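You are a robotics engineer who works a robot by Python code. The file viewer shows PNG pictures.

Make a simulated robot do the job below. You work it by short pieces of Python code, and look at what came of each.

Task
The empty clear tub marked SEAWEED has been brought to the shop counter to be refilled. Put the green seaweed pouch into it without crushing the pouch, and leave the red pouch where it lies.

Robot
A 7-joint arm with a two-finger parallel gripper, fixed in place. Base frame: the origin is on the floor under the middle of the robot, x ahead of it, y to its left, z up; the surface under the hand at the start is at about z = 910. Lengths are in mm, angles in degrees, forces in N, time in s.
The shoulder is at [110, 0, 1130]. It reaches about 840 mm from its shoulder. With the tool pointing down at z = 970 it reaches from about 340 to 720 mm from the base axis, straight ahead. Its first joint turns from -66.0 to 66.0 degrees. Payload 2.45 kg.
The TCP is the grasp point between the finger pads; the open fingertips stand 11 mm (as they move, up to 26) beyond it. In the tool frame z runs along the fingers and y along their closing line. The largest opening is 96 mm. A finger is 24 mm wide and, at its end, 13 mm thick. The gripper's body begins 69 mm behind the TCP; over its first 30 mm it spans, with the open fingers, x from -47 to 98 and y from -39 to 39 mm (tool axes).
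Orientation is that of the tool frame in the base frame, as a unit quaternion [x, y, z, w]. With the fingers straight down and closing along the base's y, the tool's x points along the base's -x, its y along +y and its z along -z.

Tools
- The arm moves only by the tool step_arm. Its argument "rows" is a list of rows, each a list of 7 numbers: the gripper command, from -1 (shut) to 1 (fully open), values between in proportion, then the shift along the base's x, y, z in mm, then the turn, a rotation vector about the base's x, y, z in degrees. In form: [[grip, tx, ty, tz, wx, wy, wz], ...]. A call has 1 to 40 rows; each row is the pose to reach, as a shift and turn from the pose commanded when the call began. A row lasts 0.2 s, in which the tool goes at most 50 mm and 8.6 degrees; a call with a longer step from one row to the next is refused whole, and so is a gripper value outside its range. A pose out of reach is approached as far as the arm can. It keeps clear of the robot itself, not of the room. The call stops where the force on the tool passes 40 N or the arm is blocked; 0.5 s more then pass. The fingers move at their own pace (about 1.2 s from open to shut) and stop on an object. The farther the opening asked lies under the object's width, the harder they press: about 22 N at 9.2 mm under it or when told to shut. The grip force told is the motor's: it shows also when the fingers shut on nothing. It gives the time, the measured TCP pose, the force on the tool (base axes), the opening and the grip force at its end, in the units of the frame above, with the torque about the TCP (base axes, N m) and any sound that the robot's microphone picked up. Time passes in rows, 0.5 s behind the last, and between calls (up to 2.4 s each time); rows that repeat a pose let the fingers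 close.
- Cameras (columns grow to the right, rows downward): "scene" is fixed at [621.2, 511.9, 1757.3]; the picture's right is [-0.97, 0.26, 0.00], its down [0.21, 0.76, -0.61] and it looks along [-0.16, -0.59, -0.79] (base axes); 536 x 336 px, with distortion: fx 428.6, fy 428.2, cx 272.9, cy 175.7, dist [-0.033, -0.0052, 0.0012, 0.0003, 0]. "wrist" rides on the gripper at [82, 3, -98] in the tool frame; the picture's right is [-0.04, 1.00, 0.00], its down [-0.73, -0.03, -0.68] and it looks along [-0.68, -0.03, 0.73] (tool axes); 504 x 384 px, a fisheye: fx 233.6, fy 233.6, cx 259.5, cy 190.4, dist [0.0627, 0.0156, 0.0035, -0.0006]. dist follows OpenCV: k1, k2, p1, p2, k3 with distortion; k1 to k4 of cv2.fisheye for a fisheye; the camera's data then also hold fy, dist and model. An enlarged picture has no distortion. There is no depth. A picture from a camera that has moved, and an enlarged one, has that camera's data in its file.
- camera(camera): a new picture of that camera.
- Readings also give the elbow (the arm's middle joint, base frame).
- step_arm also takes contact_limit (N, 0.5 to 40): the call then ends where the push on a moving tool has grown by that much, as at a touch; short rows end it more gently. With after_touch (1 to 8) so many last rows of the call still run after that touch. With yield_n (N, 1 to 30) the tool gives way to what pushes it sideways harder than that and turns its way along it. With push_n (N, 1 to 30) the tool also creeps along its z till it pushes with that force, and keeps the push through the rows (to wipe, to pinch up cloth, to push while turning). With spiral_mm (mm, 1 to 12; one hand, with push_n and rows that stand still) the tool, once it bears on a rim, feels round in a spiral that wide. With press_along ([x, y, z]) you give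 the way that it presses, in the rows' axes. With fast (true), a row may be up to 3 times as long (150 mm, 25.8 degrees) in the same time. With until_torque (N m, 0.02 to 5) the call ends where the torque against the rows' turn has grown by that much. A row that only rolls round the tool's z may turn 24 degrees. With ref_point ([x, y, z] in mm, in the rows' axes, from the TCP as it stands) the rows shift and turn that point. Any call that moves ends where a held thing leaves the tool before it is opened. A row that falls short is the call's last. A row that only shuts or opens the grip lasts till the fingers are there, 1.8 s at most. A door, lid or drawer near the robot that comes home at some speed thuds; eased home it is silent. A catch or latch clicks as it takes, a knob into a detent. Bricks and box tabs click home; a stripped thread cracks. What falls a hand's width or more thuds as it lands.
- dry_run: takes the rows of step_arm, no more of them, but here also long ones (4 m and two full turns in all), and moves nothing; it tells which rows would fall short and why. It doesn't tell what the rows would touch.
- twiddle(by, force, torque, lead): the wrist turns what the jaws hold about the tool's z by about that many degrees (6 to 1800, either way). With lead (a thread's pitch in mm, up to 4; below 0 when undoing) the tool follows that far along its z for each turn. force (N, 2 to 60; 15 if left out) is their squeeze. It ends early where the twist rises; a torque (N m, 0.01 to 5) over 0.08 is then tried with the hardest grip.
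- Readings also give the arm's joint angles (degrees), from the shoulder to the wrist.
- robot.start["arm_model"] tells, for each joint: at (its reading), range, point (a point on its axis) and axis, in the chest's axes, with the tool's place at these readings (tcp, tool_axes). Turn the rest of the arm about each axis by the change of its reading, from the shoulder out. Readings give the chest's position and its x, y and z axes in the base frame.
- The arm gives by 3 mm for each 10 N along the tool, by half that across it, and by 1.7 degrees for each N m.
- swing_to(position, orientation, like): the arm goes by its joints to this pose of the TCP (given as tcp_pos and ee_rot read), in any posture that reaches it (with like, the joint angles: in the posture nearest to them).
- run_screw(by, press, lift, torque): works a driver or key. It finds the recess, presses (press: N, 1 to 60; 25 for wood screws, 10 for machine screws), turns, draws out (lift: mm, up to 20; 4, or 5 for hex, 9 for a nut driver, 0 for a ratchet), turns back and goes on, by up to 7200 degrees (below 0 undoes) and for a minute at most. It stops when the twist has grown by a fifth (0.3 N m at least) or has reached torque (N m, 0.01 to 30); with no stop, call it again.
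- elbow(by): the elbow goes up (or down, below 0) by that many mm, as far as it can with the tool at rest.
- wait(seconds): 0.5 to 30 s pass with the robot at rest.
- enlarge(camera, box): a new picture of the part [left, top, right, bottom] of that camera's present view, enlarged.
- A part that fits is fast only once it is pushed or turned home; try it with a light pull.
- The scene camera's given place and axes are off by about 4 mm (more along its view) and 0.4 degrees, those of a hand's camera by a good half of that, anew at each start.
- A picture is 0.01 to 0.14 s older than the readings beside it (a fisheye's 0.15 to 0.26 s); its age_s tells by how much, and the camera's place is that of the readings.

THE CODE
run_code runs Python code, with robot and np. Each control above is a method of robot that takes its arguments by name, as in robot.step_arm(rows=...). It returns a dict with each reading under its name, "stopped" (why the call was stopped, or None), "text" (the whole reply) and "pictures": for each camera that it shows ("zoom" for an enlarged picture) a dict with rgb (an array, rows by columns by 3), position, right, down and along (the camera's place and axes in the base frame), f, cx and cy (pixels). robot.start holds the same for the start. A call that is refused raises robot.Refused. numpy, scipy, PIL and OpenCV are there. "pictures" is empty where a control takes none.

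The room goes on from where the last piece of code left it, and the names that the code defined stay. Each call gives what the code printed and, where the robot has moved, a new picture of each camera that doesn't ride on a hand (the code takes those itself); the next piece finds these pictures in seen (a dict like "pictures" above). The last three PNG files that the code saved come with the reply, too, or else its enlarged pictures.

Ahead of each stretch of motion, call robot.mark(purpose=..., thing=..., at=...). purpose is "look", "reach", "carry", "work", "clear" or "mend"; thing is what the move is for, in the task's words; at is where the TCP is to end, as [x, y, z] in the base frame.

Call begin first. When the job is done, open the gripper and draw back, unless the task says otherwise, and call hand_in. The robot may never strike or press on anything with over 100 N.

Request:
begin()

```text
The code runs in /workdir/runs/start0.
time_s: 0.0
tcp_pos: [320.9, 189.3, 1255.5]
ee_rot: [0.0, 1.0, 0.0, 0.0]
ft_force: [-0.4, 0.8, 0.7]
moment: [0.02, 0.02, 0.0]
grip_width: 96.0
finger_force: 0.0
joint angles: [-38.8, -7.6, 2.7, 99.2, 0.4, 88.4, 41.5]
elbow: [99.4, -13.8, 1453.7]
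chest position: [110.4, 0.0, 1130.6]
chest axes: [[1.0, -0.0004, 0.0], [0.0004, 1.0, 0.0], [0.0, 0.0, 1.0]]
at 0 s; pictures: scene
```

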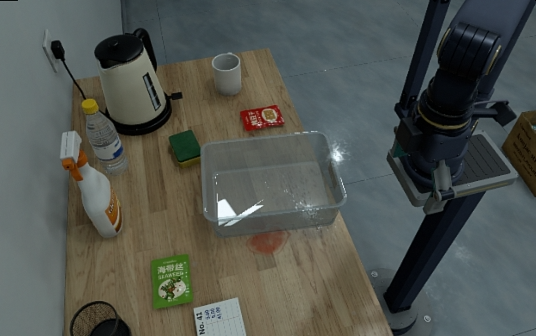

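```python
from PIL import Image
import cv2
print(robot.start.keys())
print(robot.start['text'])
print(robot.start['arm_model'])
p=robot.start['pictures']['scene']
print({k:v for k,v in p.items() if k!='rgb'})
r=robot.enlarge(camera='scene', box=[120,230,260,336]); z=r['pictures']['zoom']; Image.fromarray(z['rgb']).save('z1.png'); z1=z
print({k:v for k,v in z.items() if k!='rgb'}, z['rgb'].shape)
r=robot.enlarge(camera='scene', box=[180,100,370,260]); z=r['pictures']['zoom']; Image.fromarray(z['rgb']).save('z2.png'); z2=z
r=robot.camera(camera='wrist'); w0=r['pictures']['wrist']; Image.fromarray(w0['rgb']).resize((1008,768),Image.LANCZOS).save('w0.png')
print({k:v for k,v in w0.items() if k!='rgb'})
```

```text
dict_keys(['stopped', 'text', 'time_s', 'tcp_pos', 'ee_rot', 'ft_force', 'moment', 'grip_width', 'finger_force', 'joint angles', 'elbow', 'chest position', 'chest axes', 'pictures', 'arm_model'])
time_s: 0.0
tcp_pos: [320.9, 189.3, 1255.5]
ee_rot: [0.0, 1.0, 0.0, 0.0]
ft_force: [-0.4, 0.8, 0.7]
moment: [0.02, 0.02, 0.0]
grip_width: 96.0
finger_force: 0.0
joint angles: [-38.8, -7.6, 2.7, 99.2, 0.4, 88.4, 41.5]
elbow: [99.4, -13.8, 1453.7]
chest position: [110.4, 0.0, 1130.6]
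chest axes: [[1.0, -0.0004, 0.0], [0.0004, 1.0, 0.0], [0.0, 0.0, 1.0]]
{'at': [-38.82, -7.61, 2.73, 99.16, 0.36, 88.45, 41.55], 'range': [[-64.0, 64.0], [-84.0, 118.0], [-147.0, 147.0], [2.0, 147.0], [-164.0, 164.0], [-115.0, 115.0], [-172.0, 172.0]], 'point': [[0.0, 0.0, -116.0], [0.0, 0.0, 0.0], [-10.0, -8.0, 95.9], [-12.7, -8.5, 323.2], [59.0, 55.2, 348.4], [210.5, 189.3, 342.9], [210.5, 189.3, 277.9]], 'axis': [[0.0, 0.0, -1.0], [-0.6269, 0.7791, 0.0], [-0.1032, -0.0831, 0.9912], [-0.663, 0.7486, -0.0063], [0.7485, 0.6626, -0.0271], [-0.6629, 0.7487, 0.0], [0.0, 0.0, -1.0]], 'slides': [False, False, False, False, False, False, False], 'tcp': [210.5, 189.3, 126.3], 'tool_axes': [[-1.0, 0.0005, 0.0], [0.0005, 1.0, 0.0], [0.0, 0.0, -1.0]]}
{'position': array([ 621.2,  511.9, 1757.3]), 'right': array([-0.9654,  0.2608,  0.    ]), 'down': array([ 0.2059,  0.7619, -0.6141]), 'along': array([-0.1602, -0.5928, -0.7892]), 'f': 428.6, 'cx': 272.9, 'cy': 175.7, 'fy': 428.2, 'dist': array([-0.033 , -0.0052,  0.0012,  0.0003,  0.    ]), 'model': 'radial', 'age_s': 0.099}
{'position': array([ 621.2,  511.9, 1757.3]), 'right': array([-0.9654,  0.2608,  0.    ]), 'down': array([ 0.2059,  0.7619, -0.6141]), 'along': array([-0.1602, -0.5928, -0.7892]), 'f': 1323.6, 'cx': 526.1, 'cy': -167.8, 'age_s': 0.099} (332, 536, 3)
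{'position': array([ 238.6,  193.4, 1352.9]), 'right': array([ 0.04  ,  0.9992, -0.0011]), 'down': array([ 0.7334, -0.0286,  0.6793]), 'along': array([ 0.6787, -0.028 , -0.7339]), 'f': 233.6, 'cx': 259.5, 'cy': 190.4, 'fy': 233.6, 'dist': array([ 0.0627,  0.0156,  0.0035, -0.0006]), 'model': 'fisheye', 'age_s': 0.167}
at 0 s; pictures: z1.png, z2.png, w0.png
```

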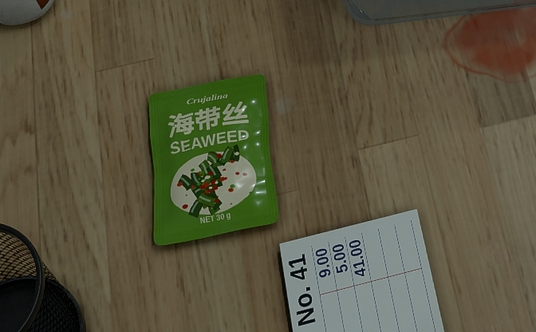

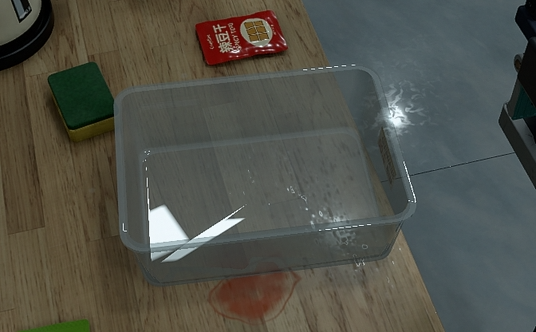

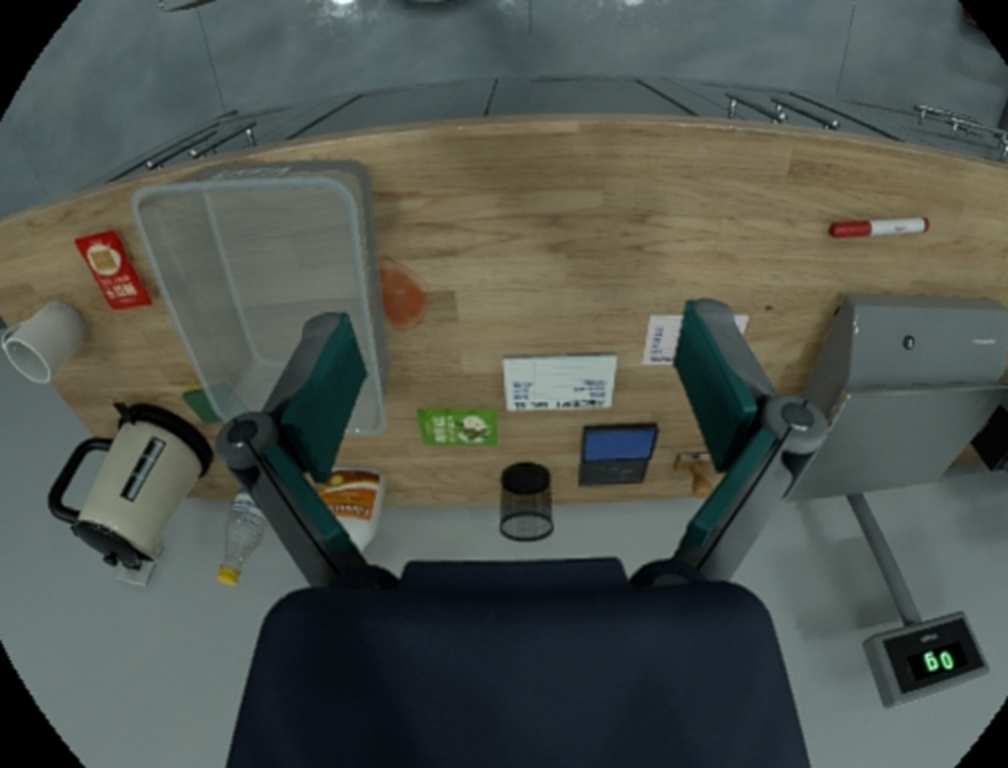

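```python
def ray(c,u,v):
    fy=c.get('fy',c['f'])
    K=np.array([[c['f'],0,c['cx']],[0,fy,c['cy']],[0,0,1.]])
    pt=np.array([[[u,v]]],float)
    if c.get('model')=='fisheye':
        x,y=cv2.fisheye.undistortPoints(pt,K,np.array(c['dist'],float))[0,0]
    elif c.get('dist') is not None:
        x,y=cv2.undistortPoints(pt,K,np.array(c['dist'],float))[0,0]
    else:
        x,y=(u-c['cx'])/c['f'],(v-c['cy'])/fy
    d=np.array(c['right'])*x+np.array(c['down'])*y+np.array(c['along'])
    return np.array(c['position'],float),d/np.linalg.norm(d)
def onz(c,u,v,z=910):
    o,d=ray(c,u,v); return o+d*(z-o[2])/d[2]
def proj(c,P):
    d=np.array(P,float)-c['position']
    X=np.array([d@c['right'],d@c['down'],d@c['along']])
    fy=c.get('fy',c['f'])
    K=np.array([[c['f'],0,c['cx']],[0,fy,c['cy']],[0,0,1.]])
    if c.get('model')=='fisheye':
        return cv2.fisheye.projectPoints(X.reshape(1,1,3),np.zeros(3),np.zeros(3),K,np.array(c['dist'],float))[0].ravel()
    D=np.array(c['dist'],float) if c.get('dist') is not None else np.zeros(5)
    return cv2.projectPoints(X.reshape(1,1,3),np.zeros(3),np.zeros(3),K,D)[0].ravel()
def tri(*obs):
    A=np.zeros((3,3));b=np.zeros(3);rs=[]
    for c,u,v in obs:
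        o,d=ray(c,u,v);M=np.eye(3)-np.outer(d,d);A+=M;b+=M@o;rs.append((o,M))
    P=np.linalg.solve(A,b)
    return P,[round(float(np.linalg.norm(M@(P-o))),1) for o,M in rs]
np.set_printoptions(precision=1,suppress=True)
for uv in [(149,95),(264,74),(279,221),(155,246)]:
    print(onz(z1,*uv,913))
def zoom(cam,box,name,scale=2):
    z=robot.enlarge(camera=cam,box=box)['pictures']['zoom']
    im=Image.fromarray(z['rgb']); im.resize((im.width*scale,im.height*scale),Image.LANCZOS).save(name)
    return z
za=zoom('scene',[125,250,220,312],'za.png')
zb=zoom('wrist',[195,185,265,240],'zb.png')
zc=zoom('wrist',[50,65,220,230],'zc.png')
for z in (za,zb,zc): print({k:v for k,v in z.items() if k!='rgb'}, z['rgb'].shape)
```

```text
[765.5  33.9 913. ]
[685.4  38.6 913. ]
[691.3 148.2 913. ]
[771.6 143.8 913. ]
{'position': array([ 621.2,  511.9, 1757.3]), 'right': array([-1. ,  0.3,  0. ]), 'down': array([ 0.2,  0.8, -0.6]), 'along': array([-0.2, -0.6, -0.8]), 'f': 2264.5, 'cx': 801.3, 'cy': -393.6, 'age_s': 0.099} (332, 536, 3)
{'position': array([ 238.6,  193.4, 1352.9]), 'right': array([ 0.,  1., -0.]), 'down': array([ 0.7, -0. ,  0.7]), 'along': array([ 0.7, -0. , -0.7]), 'f': 1629.5, 'cx': 465.2, 'cy': 92.2, 'age_s': 0.167} (504, 504, 3)
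{'position': array([ 238.6,  193.4, 1352.9]), 'right': array([ 0.,  1., -0.]), 'down': array([ 0.7, -0. ,  0.7]), 'along': array([ 0.7, -0. , -0.7]), 'f': 464.4, 'cx': 583.5, 'cy': 375.9, 'age_s': 0.167} (504, 504, 3)
at 0 s; pictures: za.png, zb.png, zc.png
```

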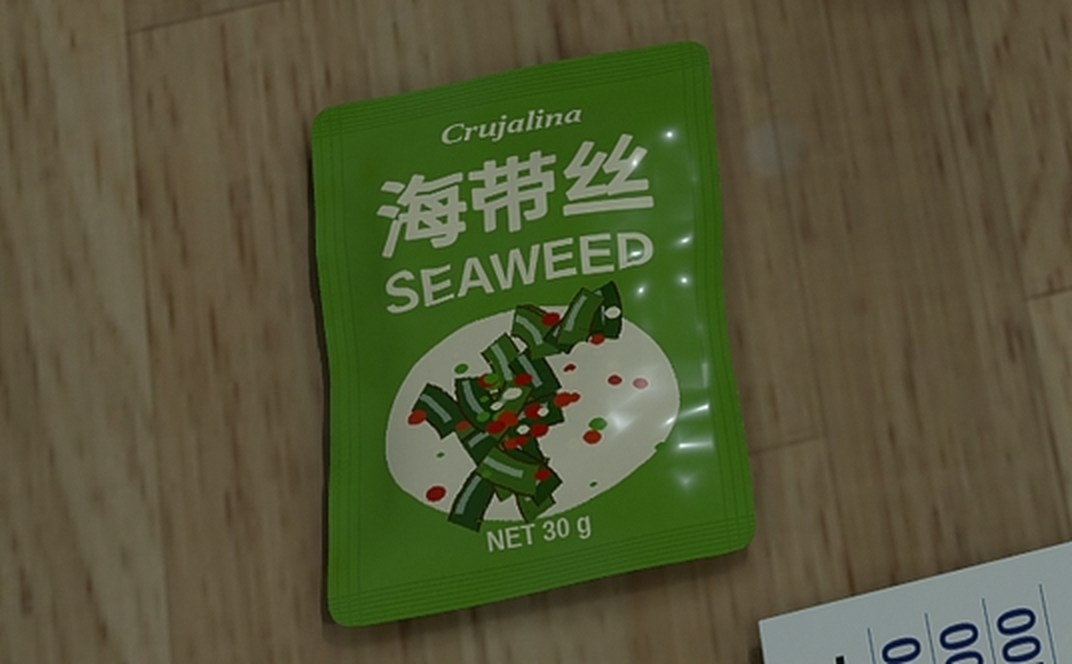

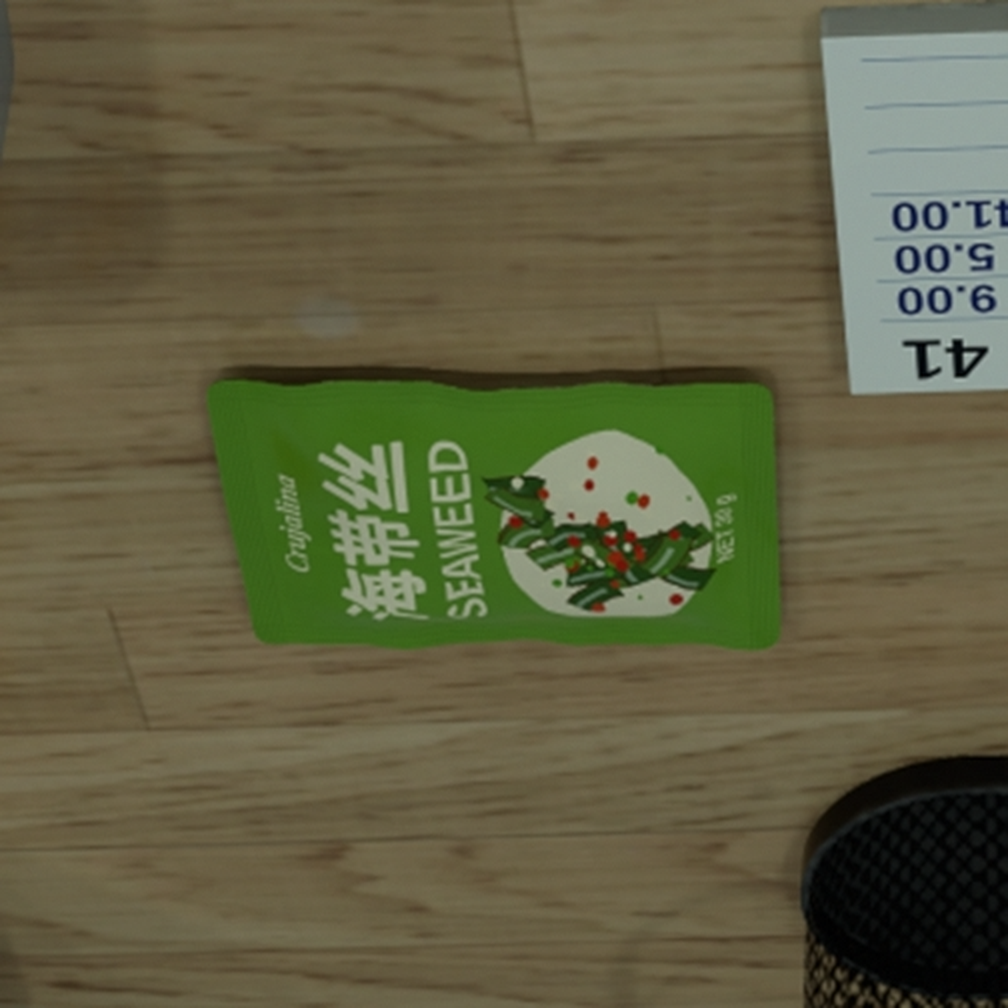

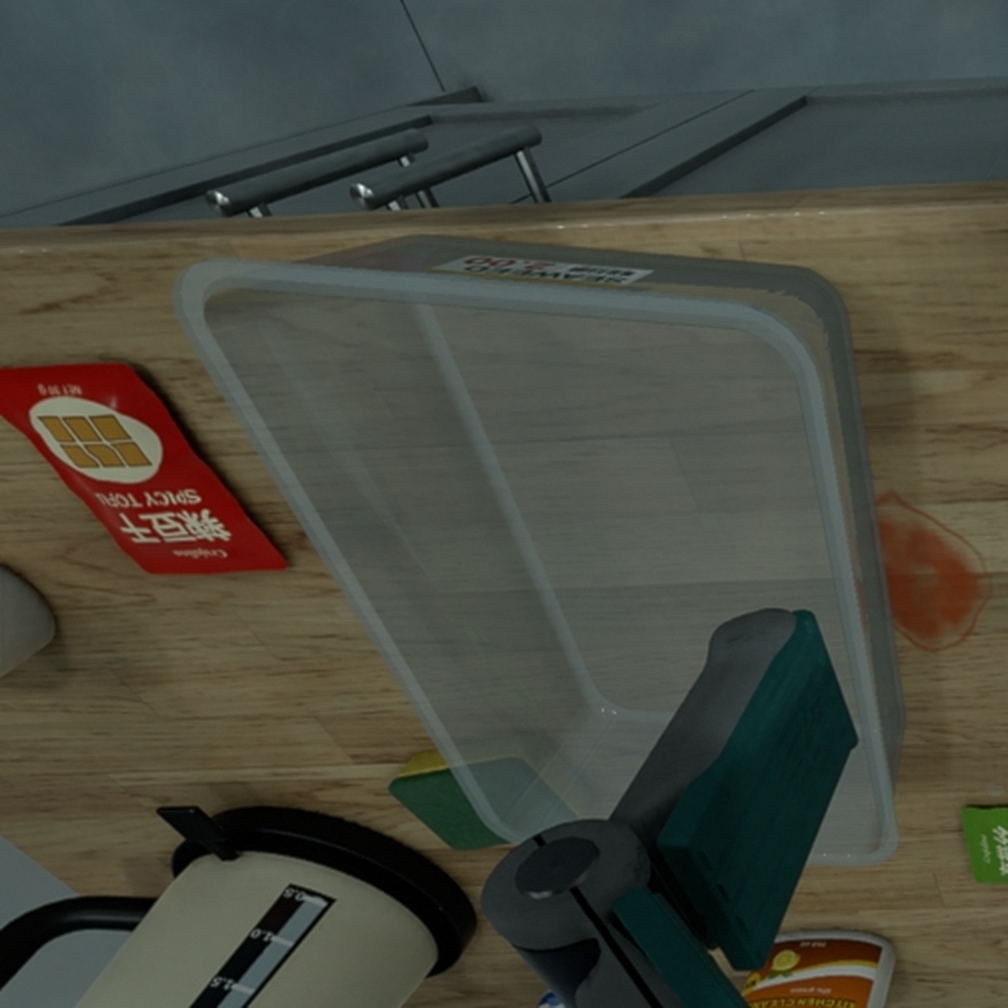

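```python
def h(c,U,V,s=2): return (c,(U+.5)/s-.5,(V+.5)/s-.5)
pairs={'TL':((310,109),(260,645)),'TR':((706,38),(206,379)),'BR':((756,546),(776,384)),'BL':((329,630),(779,650)),
 'dot1':((615,380),(589,485)),'dot2':((640,383),(592,462)),'dot3':((436,493),(677,599)),'dot4':((592,437),(644,501)),'dot5':((460,369),(557,583)),'dot6':((613,313),(517,483)),
 'pad':((759,620),(852,394)),'wood':((824,439),(657,312)),'wood2':((127,34),(148,728)),'spot':((775,150),(328,318))}
for k,(a,b) in pairs.items():
    print(k,*tri(h(za,*a),h(zb,*b)), onz(*h(za,*a)), onz(*h(zb,*b)))
zd=zoom('scene',[190,120,360,245],'zd.png')
ze=zoom('scene',[50,90,200,336],'ze.png')
zf=zoom('wrist',[90,130,430,330],'zf.png')
```

```text
TL [765.7  33.1 917.3] [2.0, 2.0] [766.5  31.3 910. ] [776.1  28.3 910. ]
TR [685.6  37.5 917. ] [2.4, 2.4] [685.6  36.3 910. ] [694.5  32.4 910. ]
BR [692.3 147.  915.8] [2.6, 2.6] [691.9 147.3 910. ] [700.2 144.  910. ]
BL [772.9 142.  915.7] [2.8, 2.8] [773.  142.5 910. ] [782.1 138.7 910. ]
dot1 [713.2 109.  921.7] [2.8, 2.8] [713.7 106.4 910. ] [728.2 104.  910. ]
dot2 [708.8 109.9 919.7] [2.8, 2.8] [709.1 108.3 910. ] [721.4 105.4 910. ]
dot3 [749.5 122.8 920.9] [2.6, 2.6] [750.4 120.5 910. ] [764.5 118.5 910. ]
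dot4 [719.2 119.2 921. ] [2.7, 2.7] [719.6 117.  910. ] [733.5 114.7 910. ]
dot5 [742.   99.2 922.2] [2.6, 2.6] [743.   96.1 910. ] [758.3  94.  910. ]
dot6 [711.7  95.1 922. ] [2.8, 2.8] [712.3  92.2 910. ] [727.1  89.5 910. ]
pad [693.9 161.9 917.3] [2.9, 2.9] [693.6 161.9 910. ] [703.6 158.7 910. ]
wood [676.8 125.8 910.3] [3.4, 3.4] [675.8 129.2 910. ] [679.4 122.6 910. ]
wood2 [802.3   0.9 909.4] [2.4, 2.4] [801.6   4.  910. ] [803.5  -1.3 910. ]
spot [676.4  62.2 910.2] [3.0, 3.0] [675.7  65.3 910. ] [678.6  59.1 910. ]
at 0 s; pictures: zd.png, ze.png, zf.png
```

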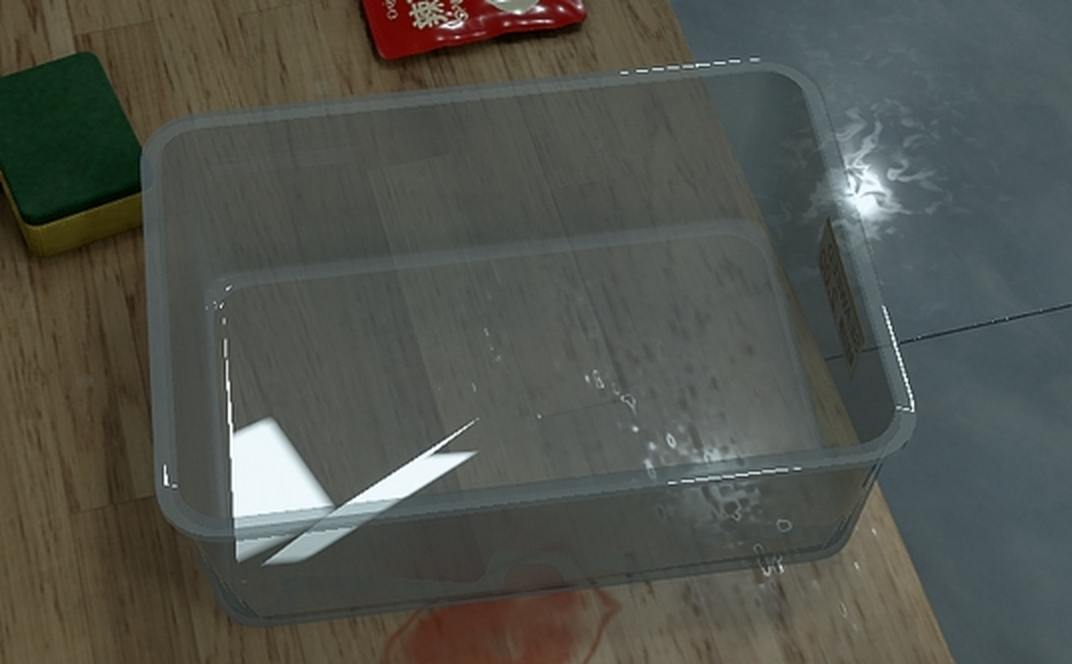

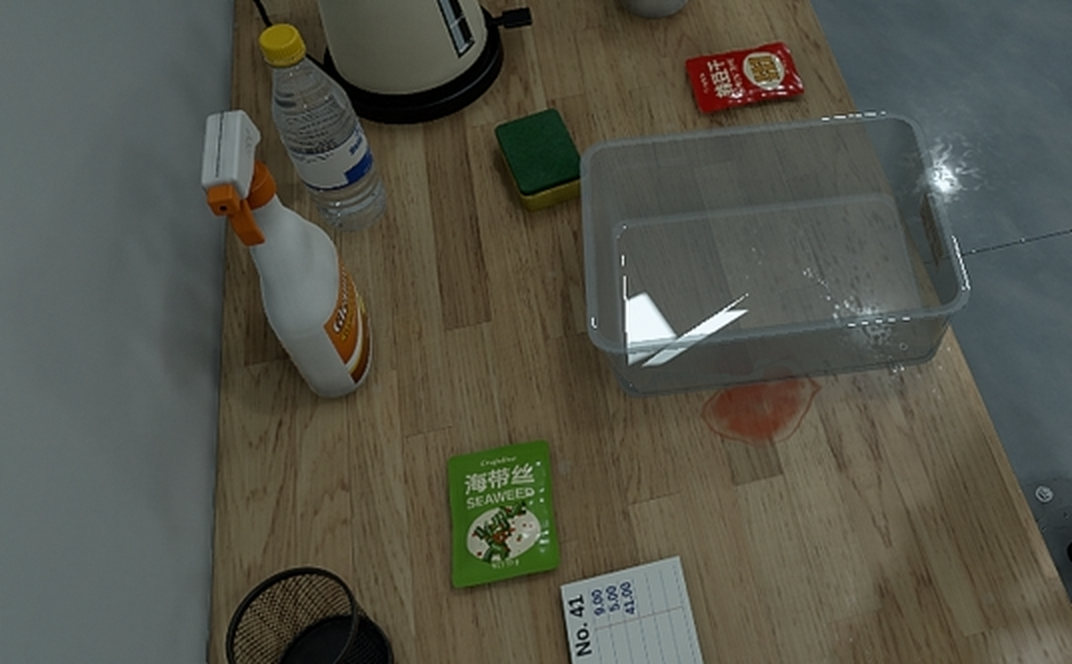

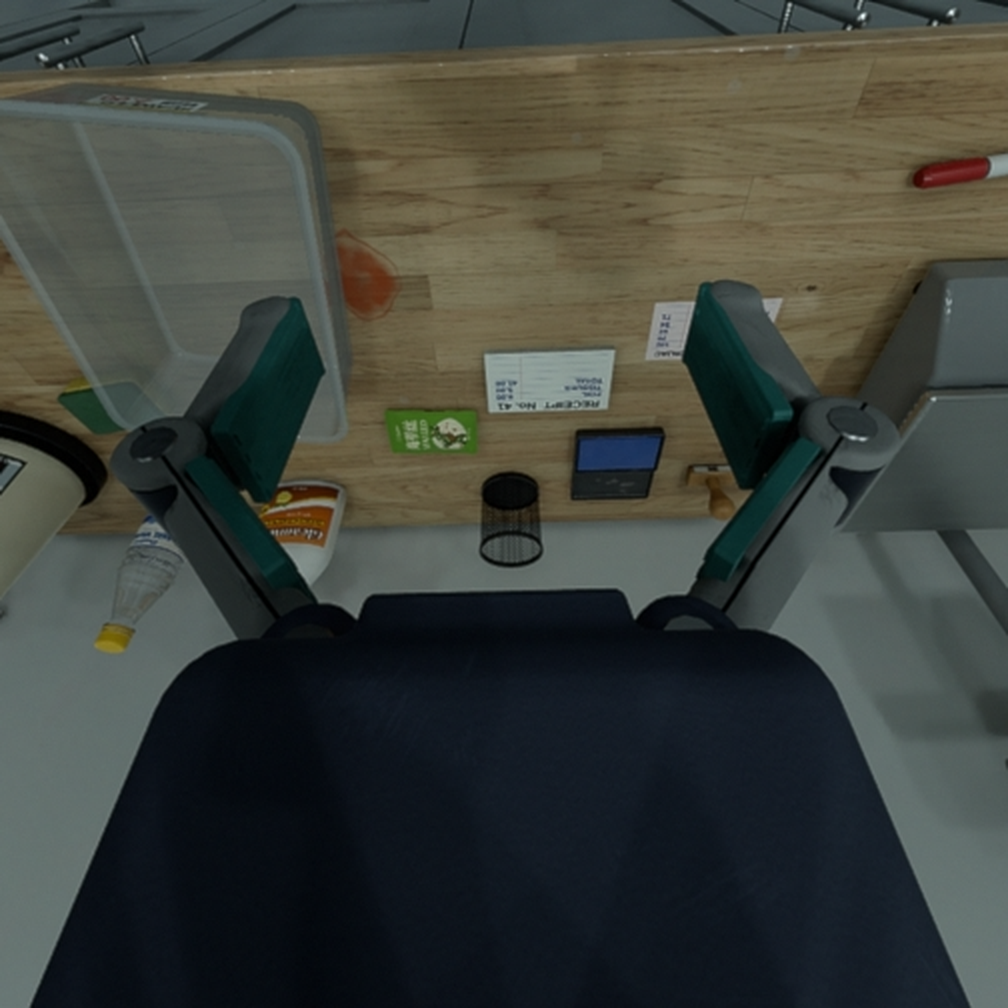

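```python
from scipy.spatial.transform import Rotation as Rot
from scipy.optimize import least_squares
# tub rim outer edge, seen in both cameras, at trial heights
for z in (990,1000,1010,1020,1030):
    print(z)
    print(' near(+y) edge scene',[onz(*h(zd,*p),z)[:2] for p in [(230,541),(850,467)]],' wrist',[onz(*h(zc,*p),z)[:2] for p in [(822,400),(895,820)]])
    print(' far(-y) edge scene',[onz(*h(zd,*p),z)[:2] for p in [(210,111),(750,60)]],' wrist',[onz(*h(zc,*p),z)[:2] for p in [(185,340),(455,790)]])
    print(' -x edge scene',[onz(*h(zd,*p),z)[:2] for p in [(828,110),(912,395)]],' wrist',[onz(*h(zc,*p),z)[:2] for p in [(230,259),(730,302)]])
    print(' +x edge scene',[onz(*h(zd,*p),z)[:2] for p in [(141,170),(155,480)]],' wrist',[onz(*h(zc,*p),z)[:2] for p in [(840,865)]])
print('bottom',[onz(*h(zd,*p),911) for p in [(208,285),(765,218),(840,555),(225,628)]])
print('pen holder top',tri(h(ze,292,637),h(zf,511,549)))
print('pen base',onz(*h(zf,510,492)))
print('spray base',onz(*h(ze,335,380)), 'bottle cap',tri(h(ze,281,37),h(zf,112,645)))
R0=Rot.from_quat(robot.start['ee_rot']); P0=np.array(robot.start['tcp_pos'])
for yaw in (86.5,-93.5):
  for z in (970,925):
    d=np.array([729,90,z])-P0
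    r=robot.dry_run(rows=[[1,*d,0,0,yaw]])
    print(yaw,z,r['text'])
```

```text
990
 near(+y) edge scene [array([610.1,  23.4]), array([361.4,  54.3])]  wrist [array([379.8,  51. ]), array([620.8,  21.9])]
 far(-y) edge scene [array([ 576.7, -205.8]), array([ 327.9, -171.9])]  wrist [array([ 347.7, -182.8]), array([ 587.3, -215.9])]
 -x edge scene [array([ 303.5, -132.6]), array([324.3,  27.4])]  wrist [array([ 321.2, -145.5]), array([342.5,  27.9])]
 +x edge scene [array([ 612.9, -178.5]), array([634. , -12.8])]  wrist [array([658.6, -20.5])]
1000
 near(+y) edge scene [array([610.3,  29.8]), array([364.8,  60.3])]  wrist [array([375.9,  55. ]), array([610.3,  26.6])]
 far(-y) edge scene [array([ 577.3, -196.4]), array([ 331.7, -163. ])]  wrist [array([ 344.7, -172.5]), array([ 577.6, -204.6])]
 -x edge scene [array([ 307.6, -124.2]), array([328.1,  33.7])]  wrist [array([ 318.9, -136.2]), array([339.6,  32.4])]
 +x edge scene [array([ 613. , -169.5]), array([633.8,  -6. ])]  wrist [array([647.1, -14.6])]
1010
 near(+y) edge scene [array([610.4,  36.2]), array([368.2,  66.3])]  wrist [array([372. ,  58.9]), array([599.7,  31.4])]
 far(-y) edge scene [array([ 577.8, -187.1]), array([ 335.5, -154.1])]  wrist [array([ 341.6, -162.1]), array([ 568. , -193.3])]
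 -x edge scene [array([ 311.8, -115.8]), array([332.,  40.])]  wrist [array([ 316.6, -126.9]), array([336.8,  37. ])]
 +x edge scene [array([ 613.1, -160.5]), array([633.7,   0.9])]  wrist [array([635.5,  -8.7])]
1020
 near(+y) edge scene [array([610.5,  42.5]), array([371.6,  72.2])]  wrist [array([368.1,  62.8]), array([589.2,  36.1])]
 far(-y) edge scene [array([ 578.4, -177.7]), array([ 339.4, -145.2])]  wrist [array([ 338.6, -151.7]), array([ 558.4, -182.1])]
 -x edge scene [array([ 315.9, -107.4]), array([335.9,  46.3])]  wrist [array([ 314.3, -117.5]), array([333.9,  41.5])]
 +x edge scene [array([ 613.2, -151.5]), array([633.5,   7.7])]  wrist [array([623.9,  -2.8])]
1030
 near(+y) edge scene [array([610.7,  48.9]), array([374.9,  78.2])]  wrist [array([364.2,  66.7]), array([578.7,  40.8])]
 far(-y) edge scene [array([ 579. , -168.4]), array([ 343.2, -136.2])]  wrist [array([ 335.6, -141.4]), array([ 548.8, -170.8])]
 -x edge scene [array([320.1, -99. ]), array([339.7,  52.6])]  wrist [array([ 312.1, -108.2]), array([331.1,  46.1])]
 +x edge scene [array([ 613.3, -142.5]), array([633.3,  14.5])]  wrist [array([612.3,   3.1])]
bottom [array([ 593. , -169.6,  911. ]), array([ 324.5, -139.9,  911. ]), array([354.7,  49.2, 911. ]), array([618.9,  15.1, 911. ])]
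pen holder top (array([864.1, 182.6, 998.3]), [3.6, 3.6])
pen base [867.8 178.9 910. ]
spray base [853.1 -67.2 910. ] bottle cap (array([ 825.1, -255.2, 1127.7]), [1.0, 1.0])
86.5 970 would fall short: row 1 (row 1: the arm is stretched; short by 8.0 mm and 1.0 degrees; no clear posture reaches the last pose from here; it does with the tool turned by [-1.0, -15.0, 0.0] degrees about the base axes)
86.5 925 would fall short: row 1 (row 1: the arm is stretched; short by 4.0 mm and 1.0 degrees; no clear posture reaches the last pose from here; it does with the tool turned by [-1.0, -15.0, 0.0] degrees about the base axes)
-93.5 970 would fall short: row 1 (row 1: the arm is stretched; short by 8.0 mm and 1.0 degrees; no clear posture reaches the last pose from here; it does with the tool turned by [-1.0, -15.0, 0.0] degrees about the base axes)
-93.5 925 would fall short: row 1 (row 1: the arm is stretched; short by 5.0 mm and 1.0 degrees; no clear posture reaches the last pose from here; it does with the tool turned by [10.0, -11.0, 0.0] degrees about the base axes)
at 0 s; pictures: scene
```

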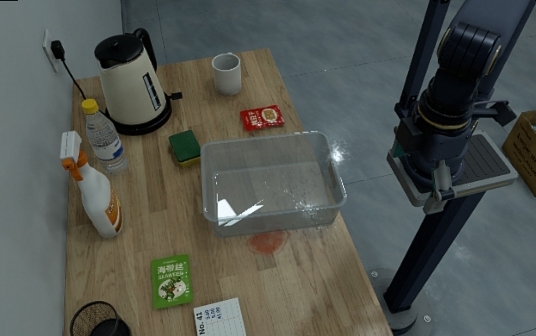

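```python
def Rt(yaw,lx=0,ly=0):
    return Rot.from_rotvec(np.radians([lx,ly,0]))*Rot.from_euler('z',yaw,degrees=True)*R0
def rowto(P,R,Pc,Rc,g=1):
    return [g,*(np.array(P,float)-Pc),*np.degrees((R*Rc.inv()).as_rotvec())]
for yaw in (86.5,-93.5):
  for lx,ly in [(0,-1),(0,-2),(0,-3),(0,-4),(5,-1),(5,-2),(10,0),(10,-1),(10,-2)]:
    out=[]
    for z in (925,):
        r=robot.dry_run(rows=[rowto([700,90,1000],Rt(yaw,lx,ly),P0,R0),rowto([729,90,950],Rt(yaw,lx,ly),P0,R0),rowto([729,90,z],Rt(yaw,lx,ly),P0,R0)])
        print(yaw,lx,ly,r['text'][:260])
print(r.keys())
```

```text
86.5 0 -1 every row is in reach
86.5 0 -2 every row is in reach
86.5 0 -3 every row is in reach
86.5 0 -4 every row is in reach
86.5 5 -1 every row is in reach
86.5 5 -2 every row is in reach
86.5 10 0 every row is in reach
86.5 10 -1 every row is in reach
86.5 10 -2 every row is in reach
-93.5 0 -1 every row is in reach
-93.5 0 -2 every row is in reach
-93.5 0 -3 every row is in reach
-93.5 0 -4 every row is in reach
-93.5 5 -1 every row is in reach
-93.5 5 -2 every row is in reach
-93.5 10 0 every row is in reach
-93.5 10 -1 every row is in reach
-93.5 10 -2 every row is in reach
dict_keys(['stopped', 'text', 'every row is in reach', 'pictures'])
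at 0 s; pictures: scene
```

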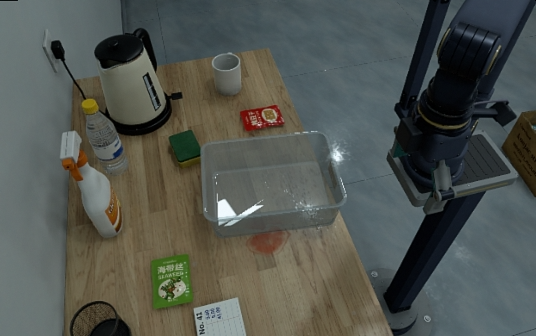

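```python
zg=zoom('scene',[375,80,525,225],'zg.png')
zh=zoom('wrist',[95,140,215,305],'zh.png')
zi=zoom('wrist',[305,135,425,300],'zi.png')
```

```text
at 0 s; pictures: zg.png, zh.png, zi.png
```

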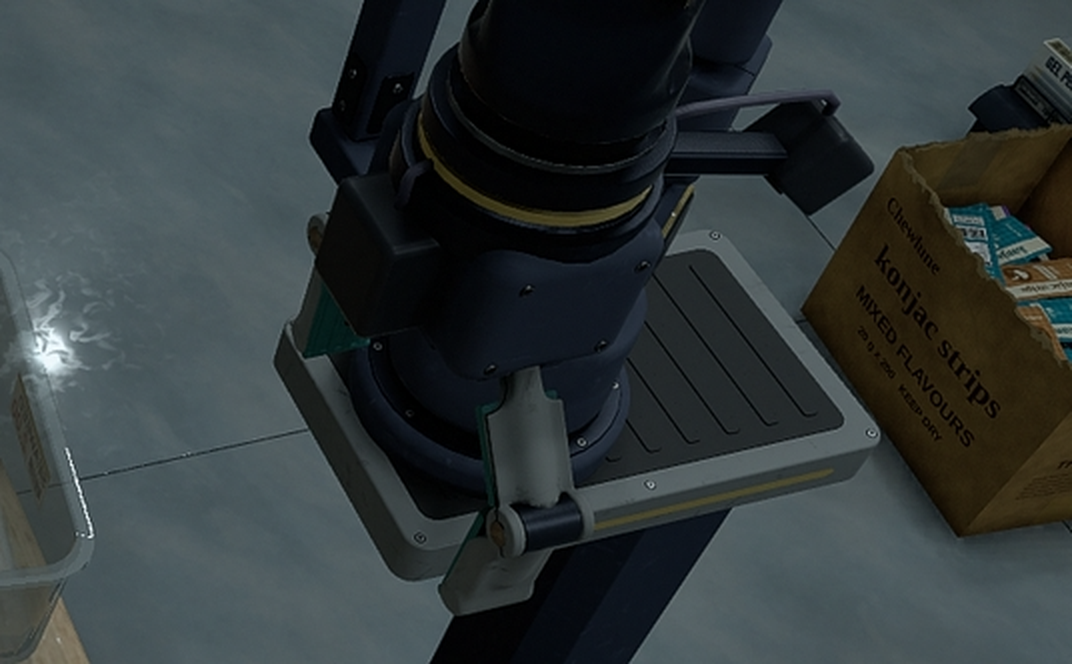

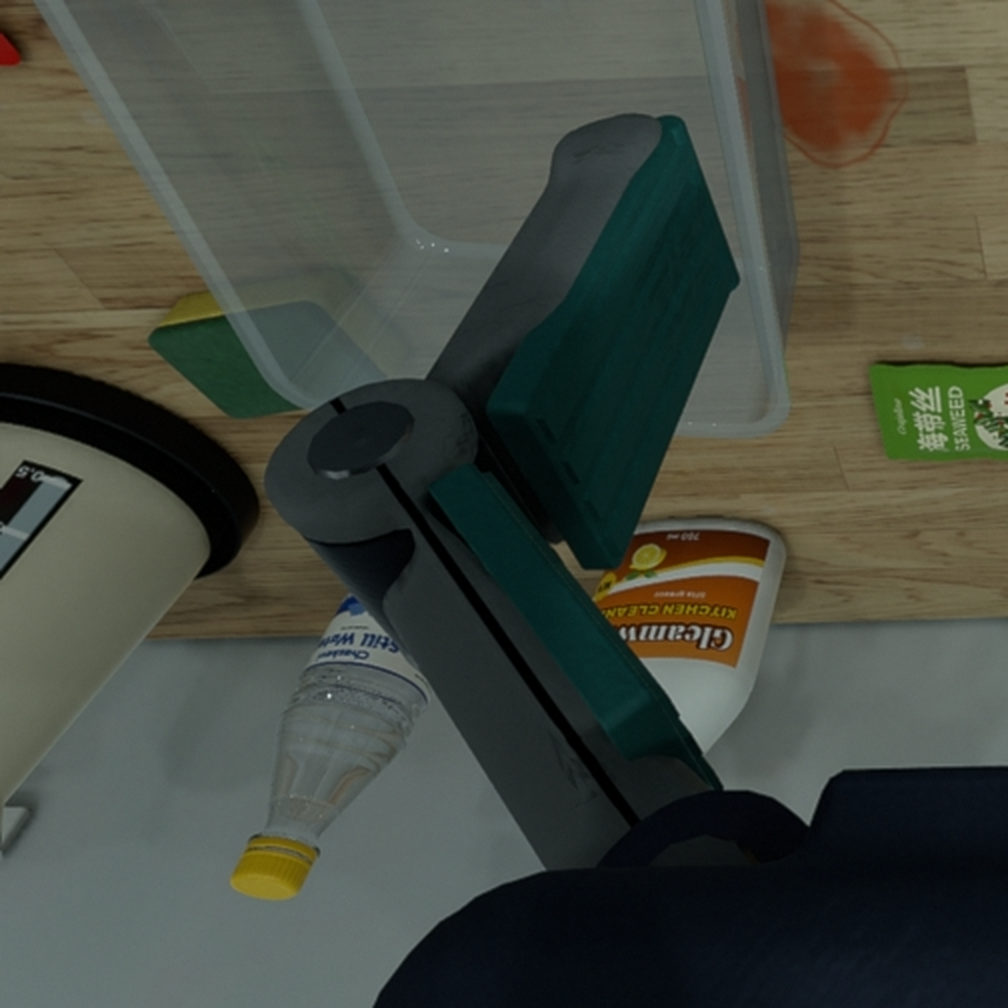

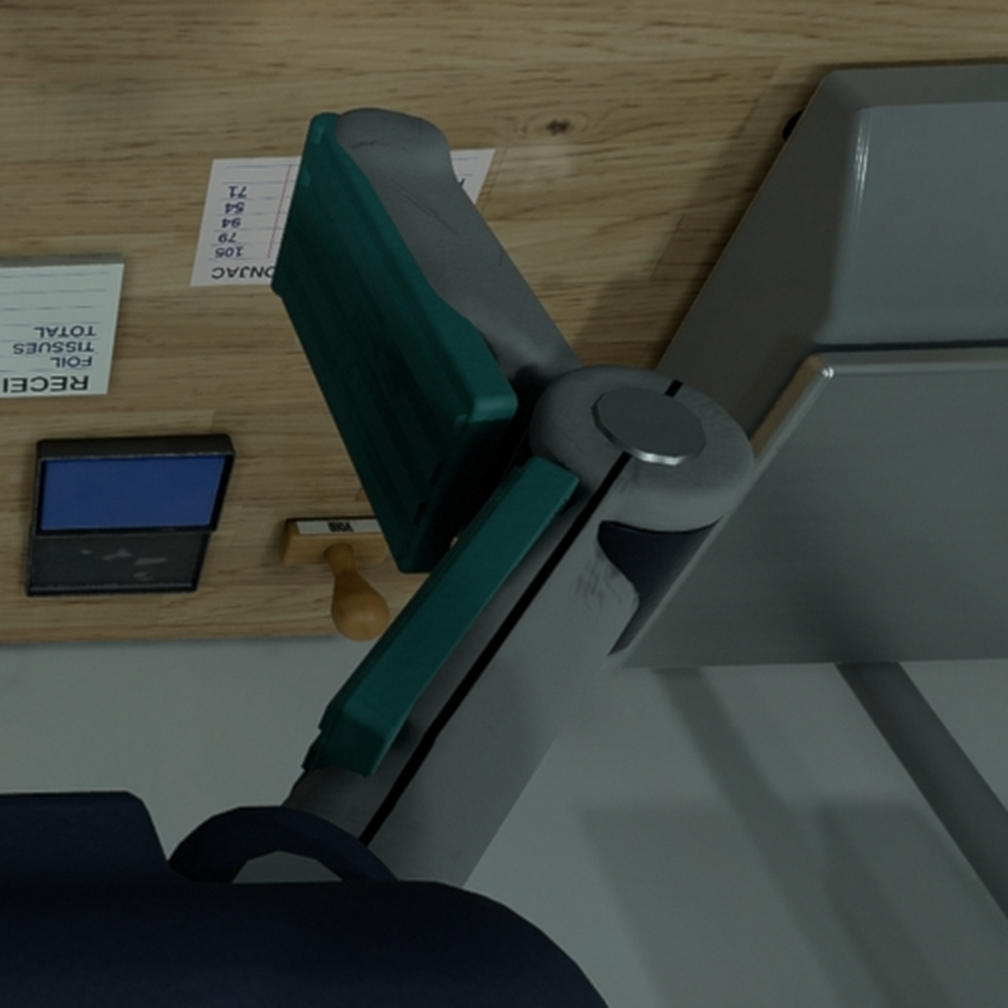

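```python
def tool_on(c,U,V,P,R,axis,val,s=2):
    o,d=ray(*h(c,U,V,s)); o=R.inv().apply(o-P); d=R.inv().apply(d)
    return o+d*(val-o[axis])/d[axis]
print('L near tip',tool_on(zh,681,119,P0,R0,1,-48),'far tip',tool_on(zh,740,281,P0,R0,1,-48))
print('R near tip',tool_on(zi,313,117,P0,R0,1,48),'far tip',tool_on(zi,271,286,P0,R0,1,48))
print('L near tip',tool_on(zh,681,119,P0,R0,2,11),'far tip',tool_on(zh,740,281,P0,R0,2,11))
print('R near tip',tool_on(zi,313,117,P0,R0,2,11),'far tip',tool_on(zi,271,286,P0,R0,2,11))
print('pad top L',tool_on(zh,521,420,P0,R0,1,-48),tool_on(zh,620,566,P0,R0,1,-48))
print('pad top R',tool_on(zi,468,420,P0,R0,1,48),tool_on(zi,400,570,P0,R0,1,48))
print('knuckle',tool_on(zh,360,436,P0,R0,0,15),tool_on(zi,651,424,P0,R0,0,15))
def smooth(t): return t*t*(3-2*t)
def path(Ps,Ra,Rb,n,g=1,rspan=(0,1)):
    # Bezier through control points Ps, eased in time
    from math import comb
    Ps=np.array(Ps,float);m=len(Ps)-1
    ss=np.linspace(0,1,400);C=sum(comb(m,i)*(ss**i*(1-ss)**(m-i))[:,None]*Ps[i] for i in range(m+1))
    L=np.r_[0,np.cumsum(np.linalg.norm(np.diff(C,axis=0),axis=1))];L/=L[-1]
    rv=np.degrees((Rb*Ra.inv()).as_rotvec());rows=[]
    for k in range(1,n+1):
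        t=k/n;s=smooth(t);p=np.array([np.interp(s,L,C[:,j]) for j in range(3)])
        a=smooth(np.clip((t-rspan[0])/(rspan[1]-rspan[0]),0,1))
        rows.append([float(g(t) if callable(g) else g),*map(float,p-Ps[0]),*map(float,rv*a)])
    A=np.array([[0]*7]+rows);print('max step',np.linalg.norm(np.diff(A[:,1:4],axis=0),axis=1).max(),np.linalg.norm(np.diff(A[:,4:],axis=0),axis=1).max())
    return rows
P1=np.array([722,90,975.]);R1=Rt(86.5,0,-1.5)
rows=path([P0,[600,120,1190],[712,92,1080],P1],R0,R1,19)
print(robot.dry_run(rows=rows)['text'])
for x in (729,731,733,735):
  for lx,ly in ((0,-1),(0,-1.5),(4,-1),(6,-1),(8,-0.5)):
    print(x,lx,ly,robot.dry_run(rows=rows+[rowto([x,90,926],Rt(86.5,lx,ly),P0,R0)])['text'][:100])
```

```text
L near tip [ 11.4 -48.    9.7] far tip [-12.7 -48.    9.9]
R near tip [11.9 48.   9.7] far tip [-11.8  48.    9.6]
L near tip [ 10.6 -48.6  11. ] far tip [-13.7 -48.5  11. ]
R near tip [11.  48.5 11. ] far tip [-13.   48.6  11. ]
pad top L [ 12.6 -48.  -34.9] [ -9.9 -48.  -33.5]
pad top R [ 12.4  48.  -34.6] [ -7.7  48.  -34.4]
knuckle [ 15.  -58.5 -38.2] [ 15.   59.6 -37.8]
max step 41.69943236965942 6.823464889422011
every row is in reach
729 0 -1 every row is in reach
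729 0 -1.5 every row is in reach
729 4 -1 every row is in reach
729 6 -1 every row is in reach
729 8 -0.5 every row is in reach
731 0 -1 every row is in reach
731 0 -1.5 every row is in reach
731 4 -1 every row is in reach
731 6 -1 every row is in reach
731 8 -0.5 every row is in reach
733 0 -1 would fall short: row 20 (row 20: the arm is stretched; short by 8.0 mm and 0.0 degrees; no clear po
733 0 -1.5 every row is in reach
733 4 -1 every row is in reach
733 6 -1 every row is in reach
733 8 -0.5 every row is in reach
735 0 -1 would fall short: row 20 (row 20: the arm is stretched; short by 14.0 mm and 0.0 degrees; no clear p
735 0 -1.5 would fall short: row 20 (row 20: the arm is stretched; short by 9.0 mm and 0.0 degrees; no clear po
735 4 -1 would fall short: row 20 (row 20: the arm is stretched; short by 7.0 mm and 1.0 degrees; no clear po
735 6 -1 every row is in reach
735 8 -0.5 would fall short: row 20 (row 20: the arm is stretched; short by 8.0 mm and 1.0 degrees; no clear po
at 0 s; pictures: scene
```

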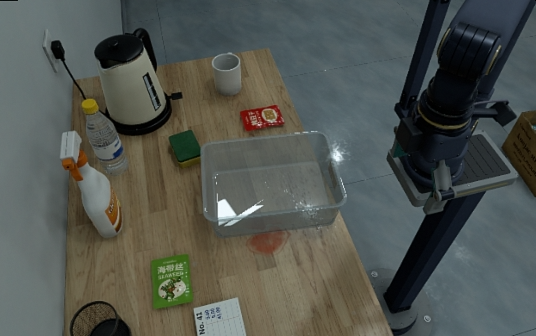

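```python
robot.mark(purpose='reach',thing='green seaweed pouch',at=[729,90,927])
r=robot.step_arm(rows=rows); print(r['text'])
Pc,Rc=P1.copy(),R1
w1=robot.camera(camera='wrist')['pictures']['wrist']; Image.fromarray(w1['rgb']).resize((1008,768),Image.LANCZOS).save('w1.png')
zj=zoom('wrist',[160,50,360,250],'zj.png')
zk=zoom('scene',[110,215,240,320],'zk.png')
```

```text
time_s: 4.1
tcp_pos: [722.9, 91.2, 975.5]
ee_rot: [-0.685, 0.728, -0.009, 0.009]
ft_force: [0.7, 0.1, -0.4]
moment: [0.01, 0.0, -0.02]
grip_width: 96.0
finger_force: 0.0
joint angles: [-7.9, 71.8, 2.6, 25.9, -2.7, 80.9, -77.4]
elbow: [422.7, 45.8, 1205.1]
joints allow a turn about the tool's z of: [260.0, -100.0]
chest position: [110.4, 0.0, 1130.6]
chest axes: [[1.0, 0.0, 0.0], [0.0, 1.0, 0.0], [0.0, 0.0, 1.0]]
at 4 s; pictures: scene, w1.png, zj.png, zk.png
```

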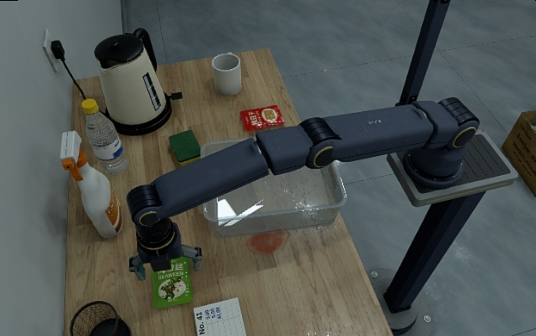

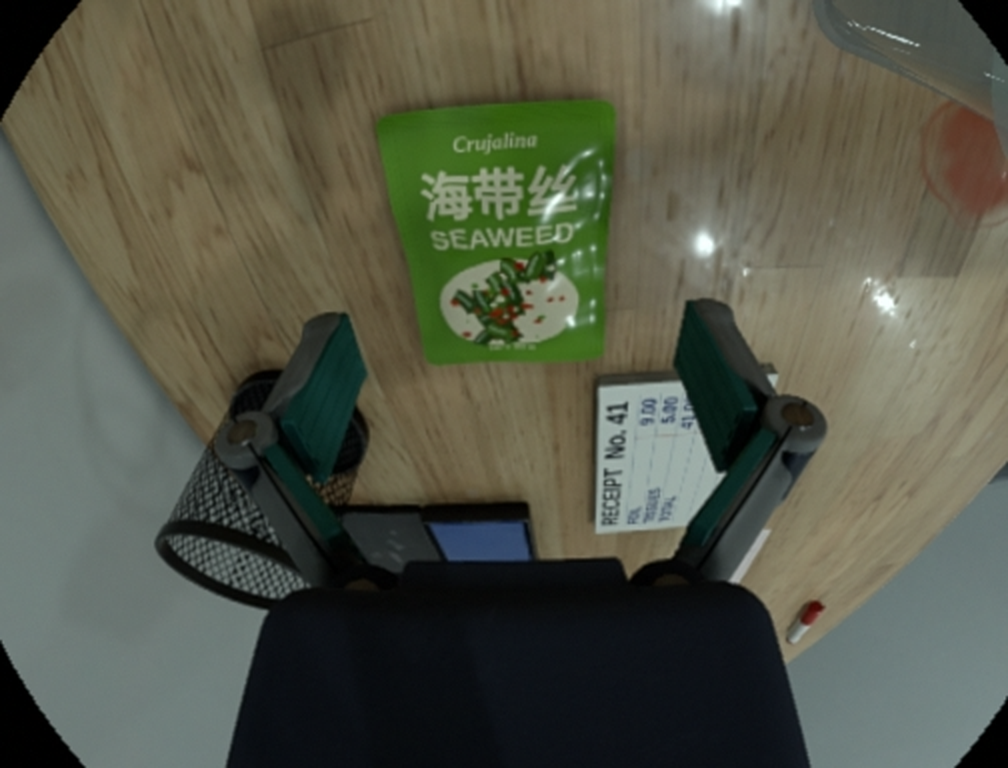

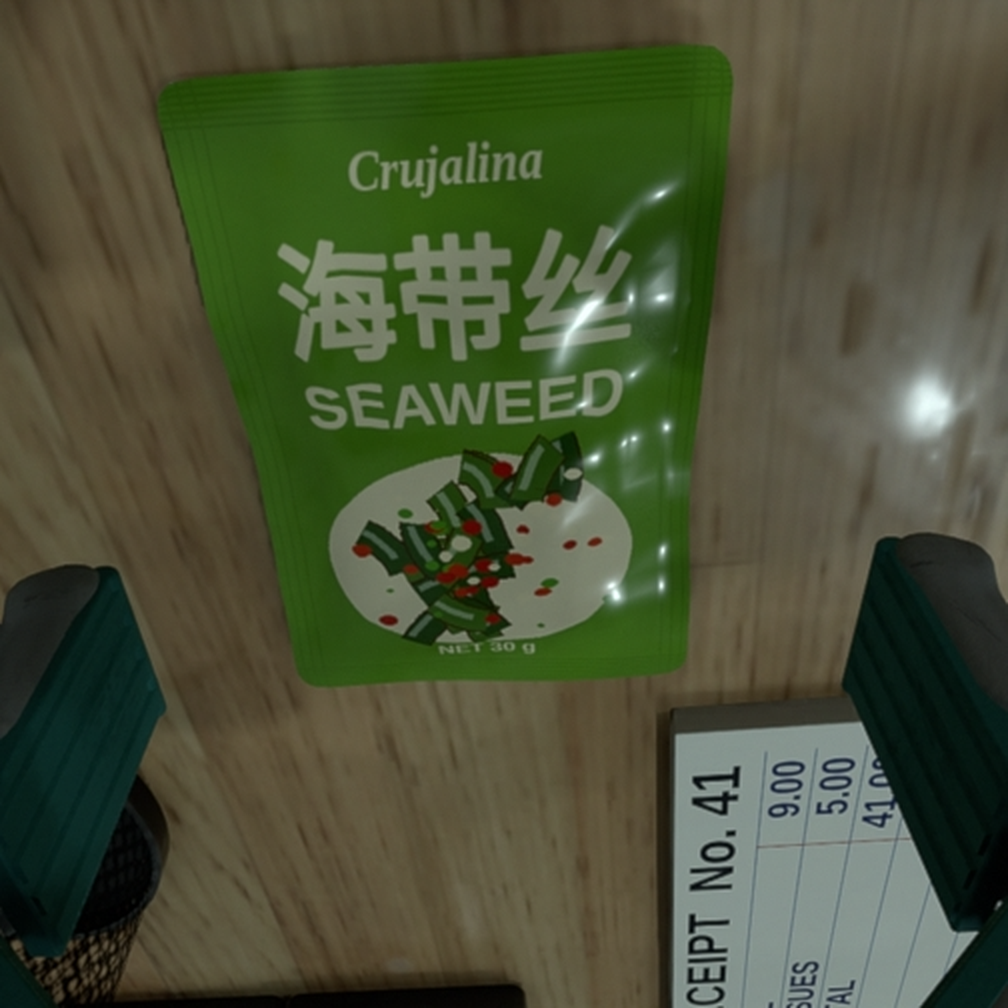

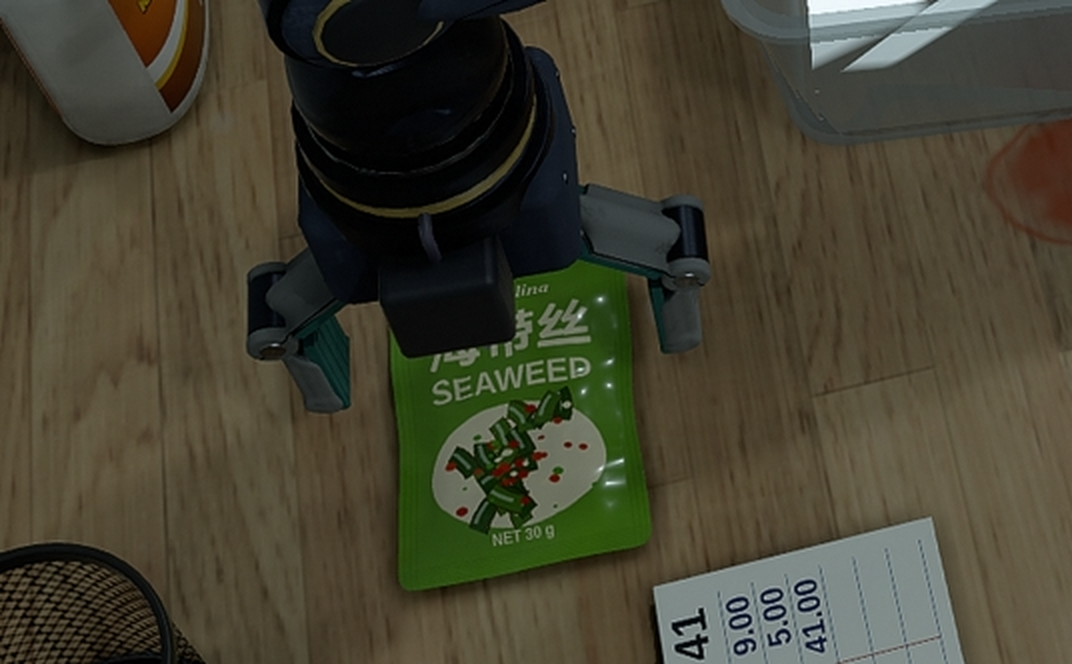

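```python
Pm=np.array(r['tcp_pos']);Rm=Rot.from_quat(r['ee_rot'])
third={'TL':(154,82),'TR':(735,42),'BR':(686,675),'BL':(301,688),'dot1':(570,545),'dot2':(595,542),'dot3':(389,620),'dot4':(543,592),'dot5':(405,513),'dot6':(574,474),'pad':(675,735)}
for k,c in third.items():
    a,b=pairs[k]
    print(k,'scene+close',*tri(h(za,*a),h(zj,*c)),' wrist+wrist',*tri(h(zb,*b),h(zj,*c)))
print('pad base',onz(*h(zj,671,709),910),onz(*h(zj,671,709),908))
# side edges at seam height
for p in [(175,180),(200,290),(215,340),(232,385),(248,435),(262,490),(280,580)]: print('L',onz(*h(zj,*p),915.5))
for p in [(724,180),(713,290),(706,340),(699,390),(694,440),(691,490),(689,580)]: print('R',onz(*h(zj,*p),915.5))
# finger tips in the scene camera, to check its offset
for t,uv in (([-12,-48,10.5],(349,407)),([-12,48,10.5],(662,352))):
    W=Pm+Rm.apply(t); print(W,onz(*h(zk,*uv),W[2]))
print('tips',tool_on(zj,117,570,Pm,Rm,1,-48),tool_on(zj,166,710,Pm,Rm,1,-48),tool_on(zj,878,540,Pm,Rm,1,48),tool_on(zj,842,686,Pm,Rm,1,48))
```

```text
TL scene+close [765.   34.  914.4] [0.7, 0.7]  wrist+wrist [761.6  32.9 922.1] [0.1, 0.1]
TR scene+close [685.7  37.5 912. ] [0.2, 0.2]  wrist+wrist [686.5  35.9 918.1] [0.7, 0.7]
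BR scene+close [690.7 148.1 912.2] [1.0, 1.0]  wrist+wrist [691.  144.2 917.8] [1.0, 1.0]
BL scene+close [771.4 144.2 913.3] [1.0, 1.0]  wrist+wrist [768.7 139.5 919.9] [0.9, 0.9]
dot1 scene+close [712.4 110.3 918.3] [0.5, 0.5]  wrist+wrist [712.  106.7 924.3] [0.3, 0.3]
dot2 scene+close [707.9 111.3 916.4] [0.5, 0.5]  wrist+wrist [707.6 107.7 922.3] [0.3, 0.3]
dot3 scene+close [748.3 124.4 918.2] [0.8, 0.8]  wrist+wrist [746.5 120.6 924.3] [0.8, 0.8]
dot4 scene+close [718.1 120.6 917.8] [0.6, 0.6]  wrist+wrist [717.5 116.8 923.7] [0.5, 0.5]
dot5 scene+close [741.  100.7 919.2] [0.7, 0.7]  wrist+wrist [739.3  97.2 925.8] [0.5, 0.5]
dot6 scene+close [710.9  96.2 918.3] [0.5, 0.5]  wrist+wrist [710.6  92.8 924.7] [0.2, 0.2]
pad scene+close [692.6 163.4 913.9] [0.6, 0.6]  wrist+wrist [693.  159.  919.3] [0.8, 0.8]
pad base [692.5 159.2 910. ] [692.3 161.1 908. ]
L [764.9  46.  915.5]
L [766.   61.3 915.5]
L [766.   69.1 915.5]
L [765.4  76.7 915.5]
L [765.1  85.6 915.5]
L [765.5  96.1 915.5]
L [767.1 115.2 915.5]
R [687.   53.4 915.5]
R [687.9  68.5 915.5]
R [688.7  76.2 915.5]
R [689.5  84.3 915.5]
R [690.   93.1 915.5]
R [690.3 102.6 915.5]
R [690.2 121.7 915.5]
[771.8 100.3 966.2] [772.5 102.9 966.2]
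[676.  106.1 963.8] [674.8 108.8 963.8]
tips [  8.9 -48.   12.7] [-15.5 -48.   12.3] [13.5 48.   6.7] [-9.7 48.   6.5]
at 4 s; pictures: none, as the robot has not moved
```

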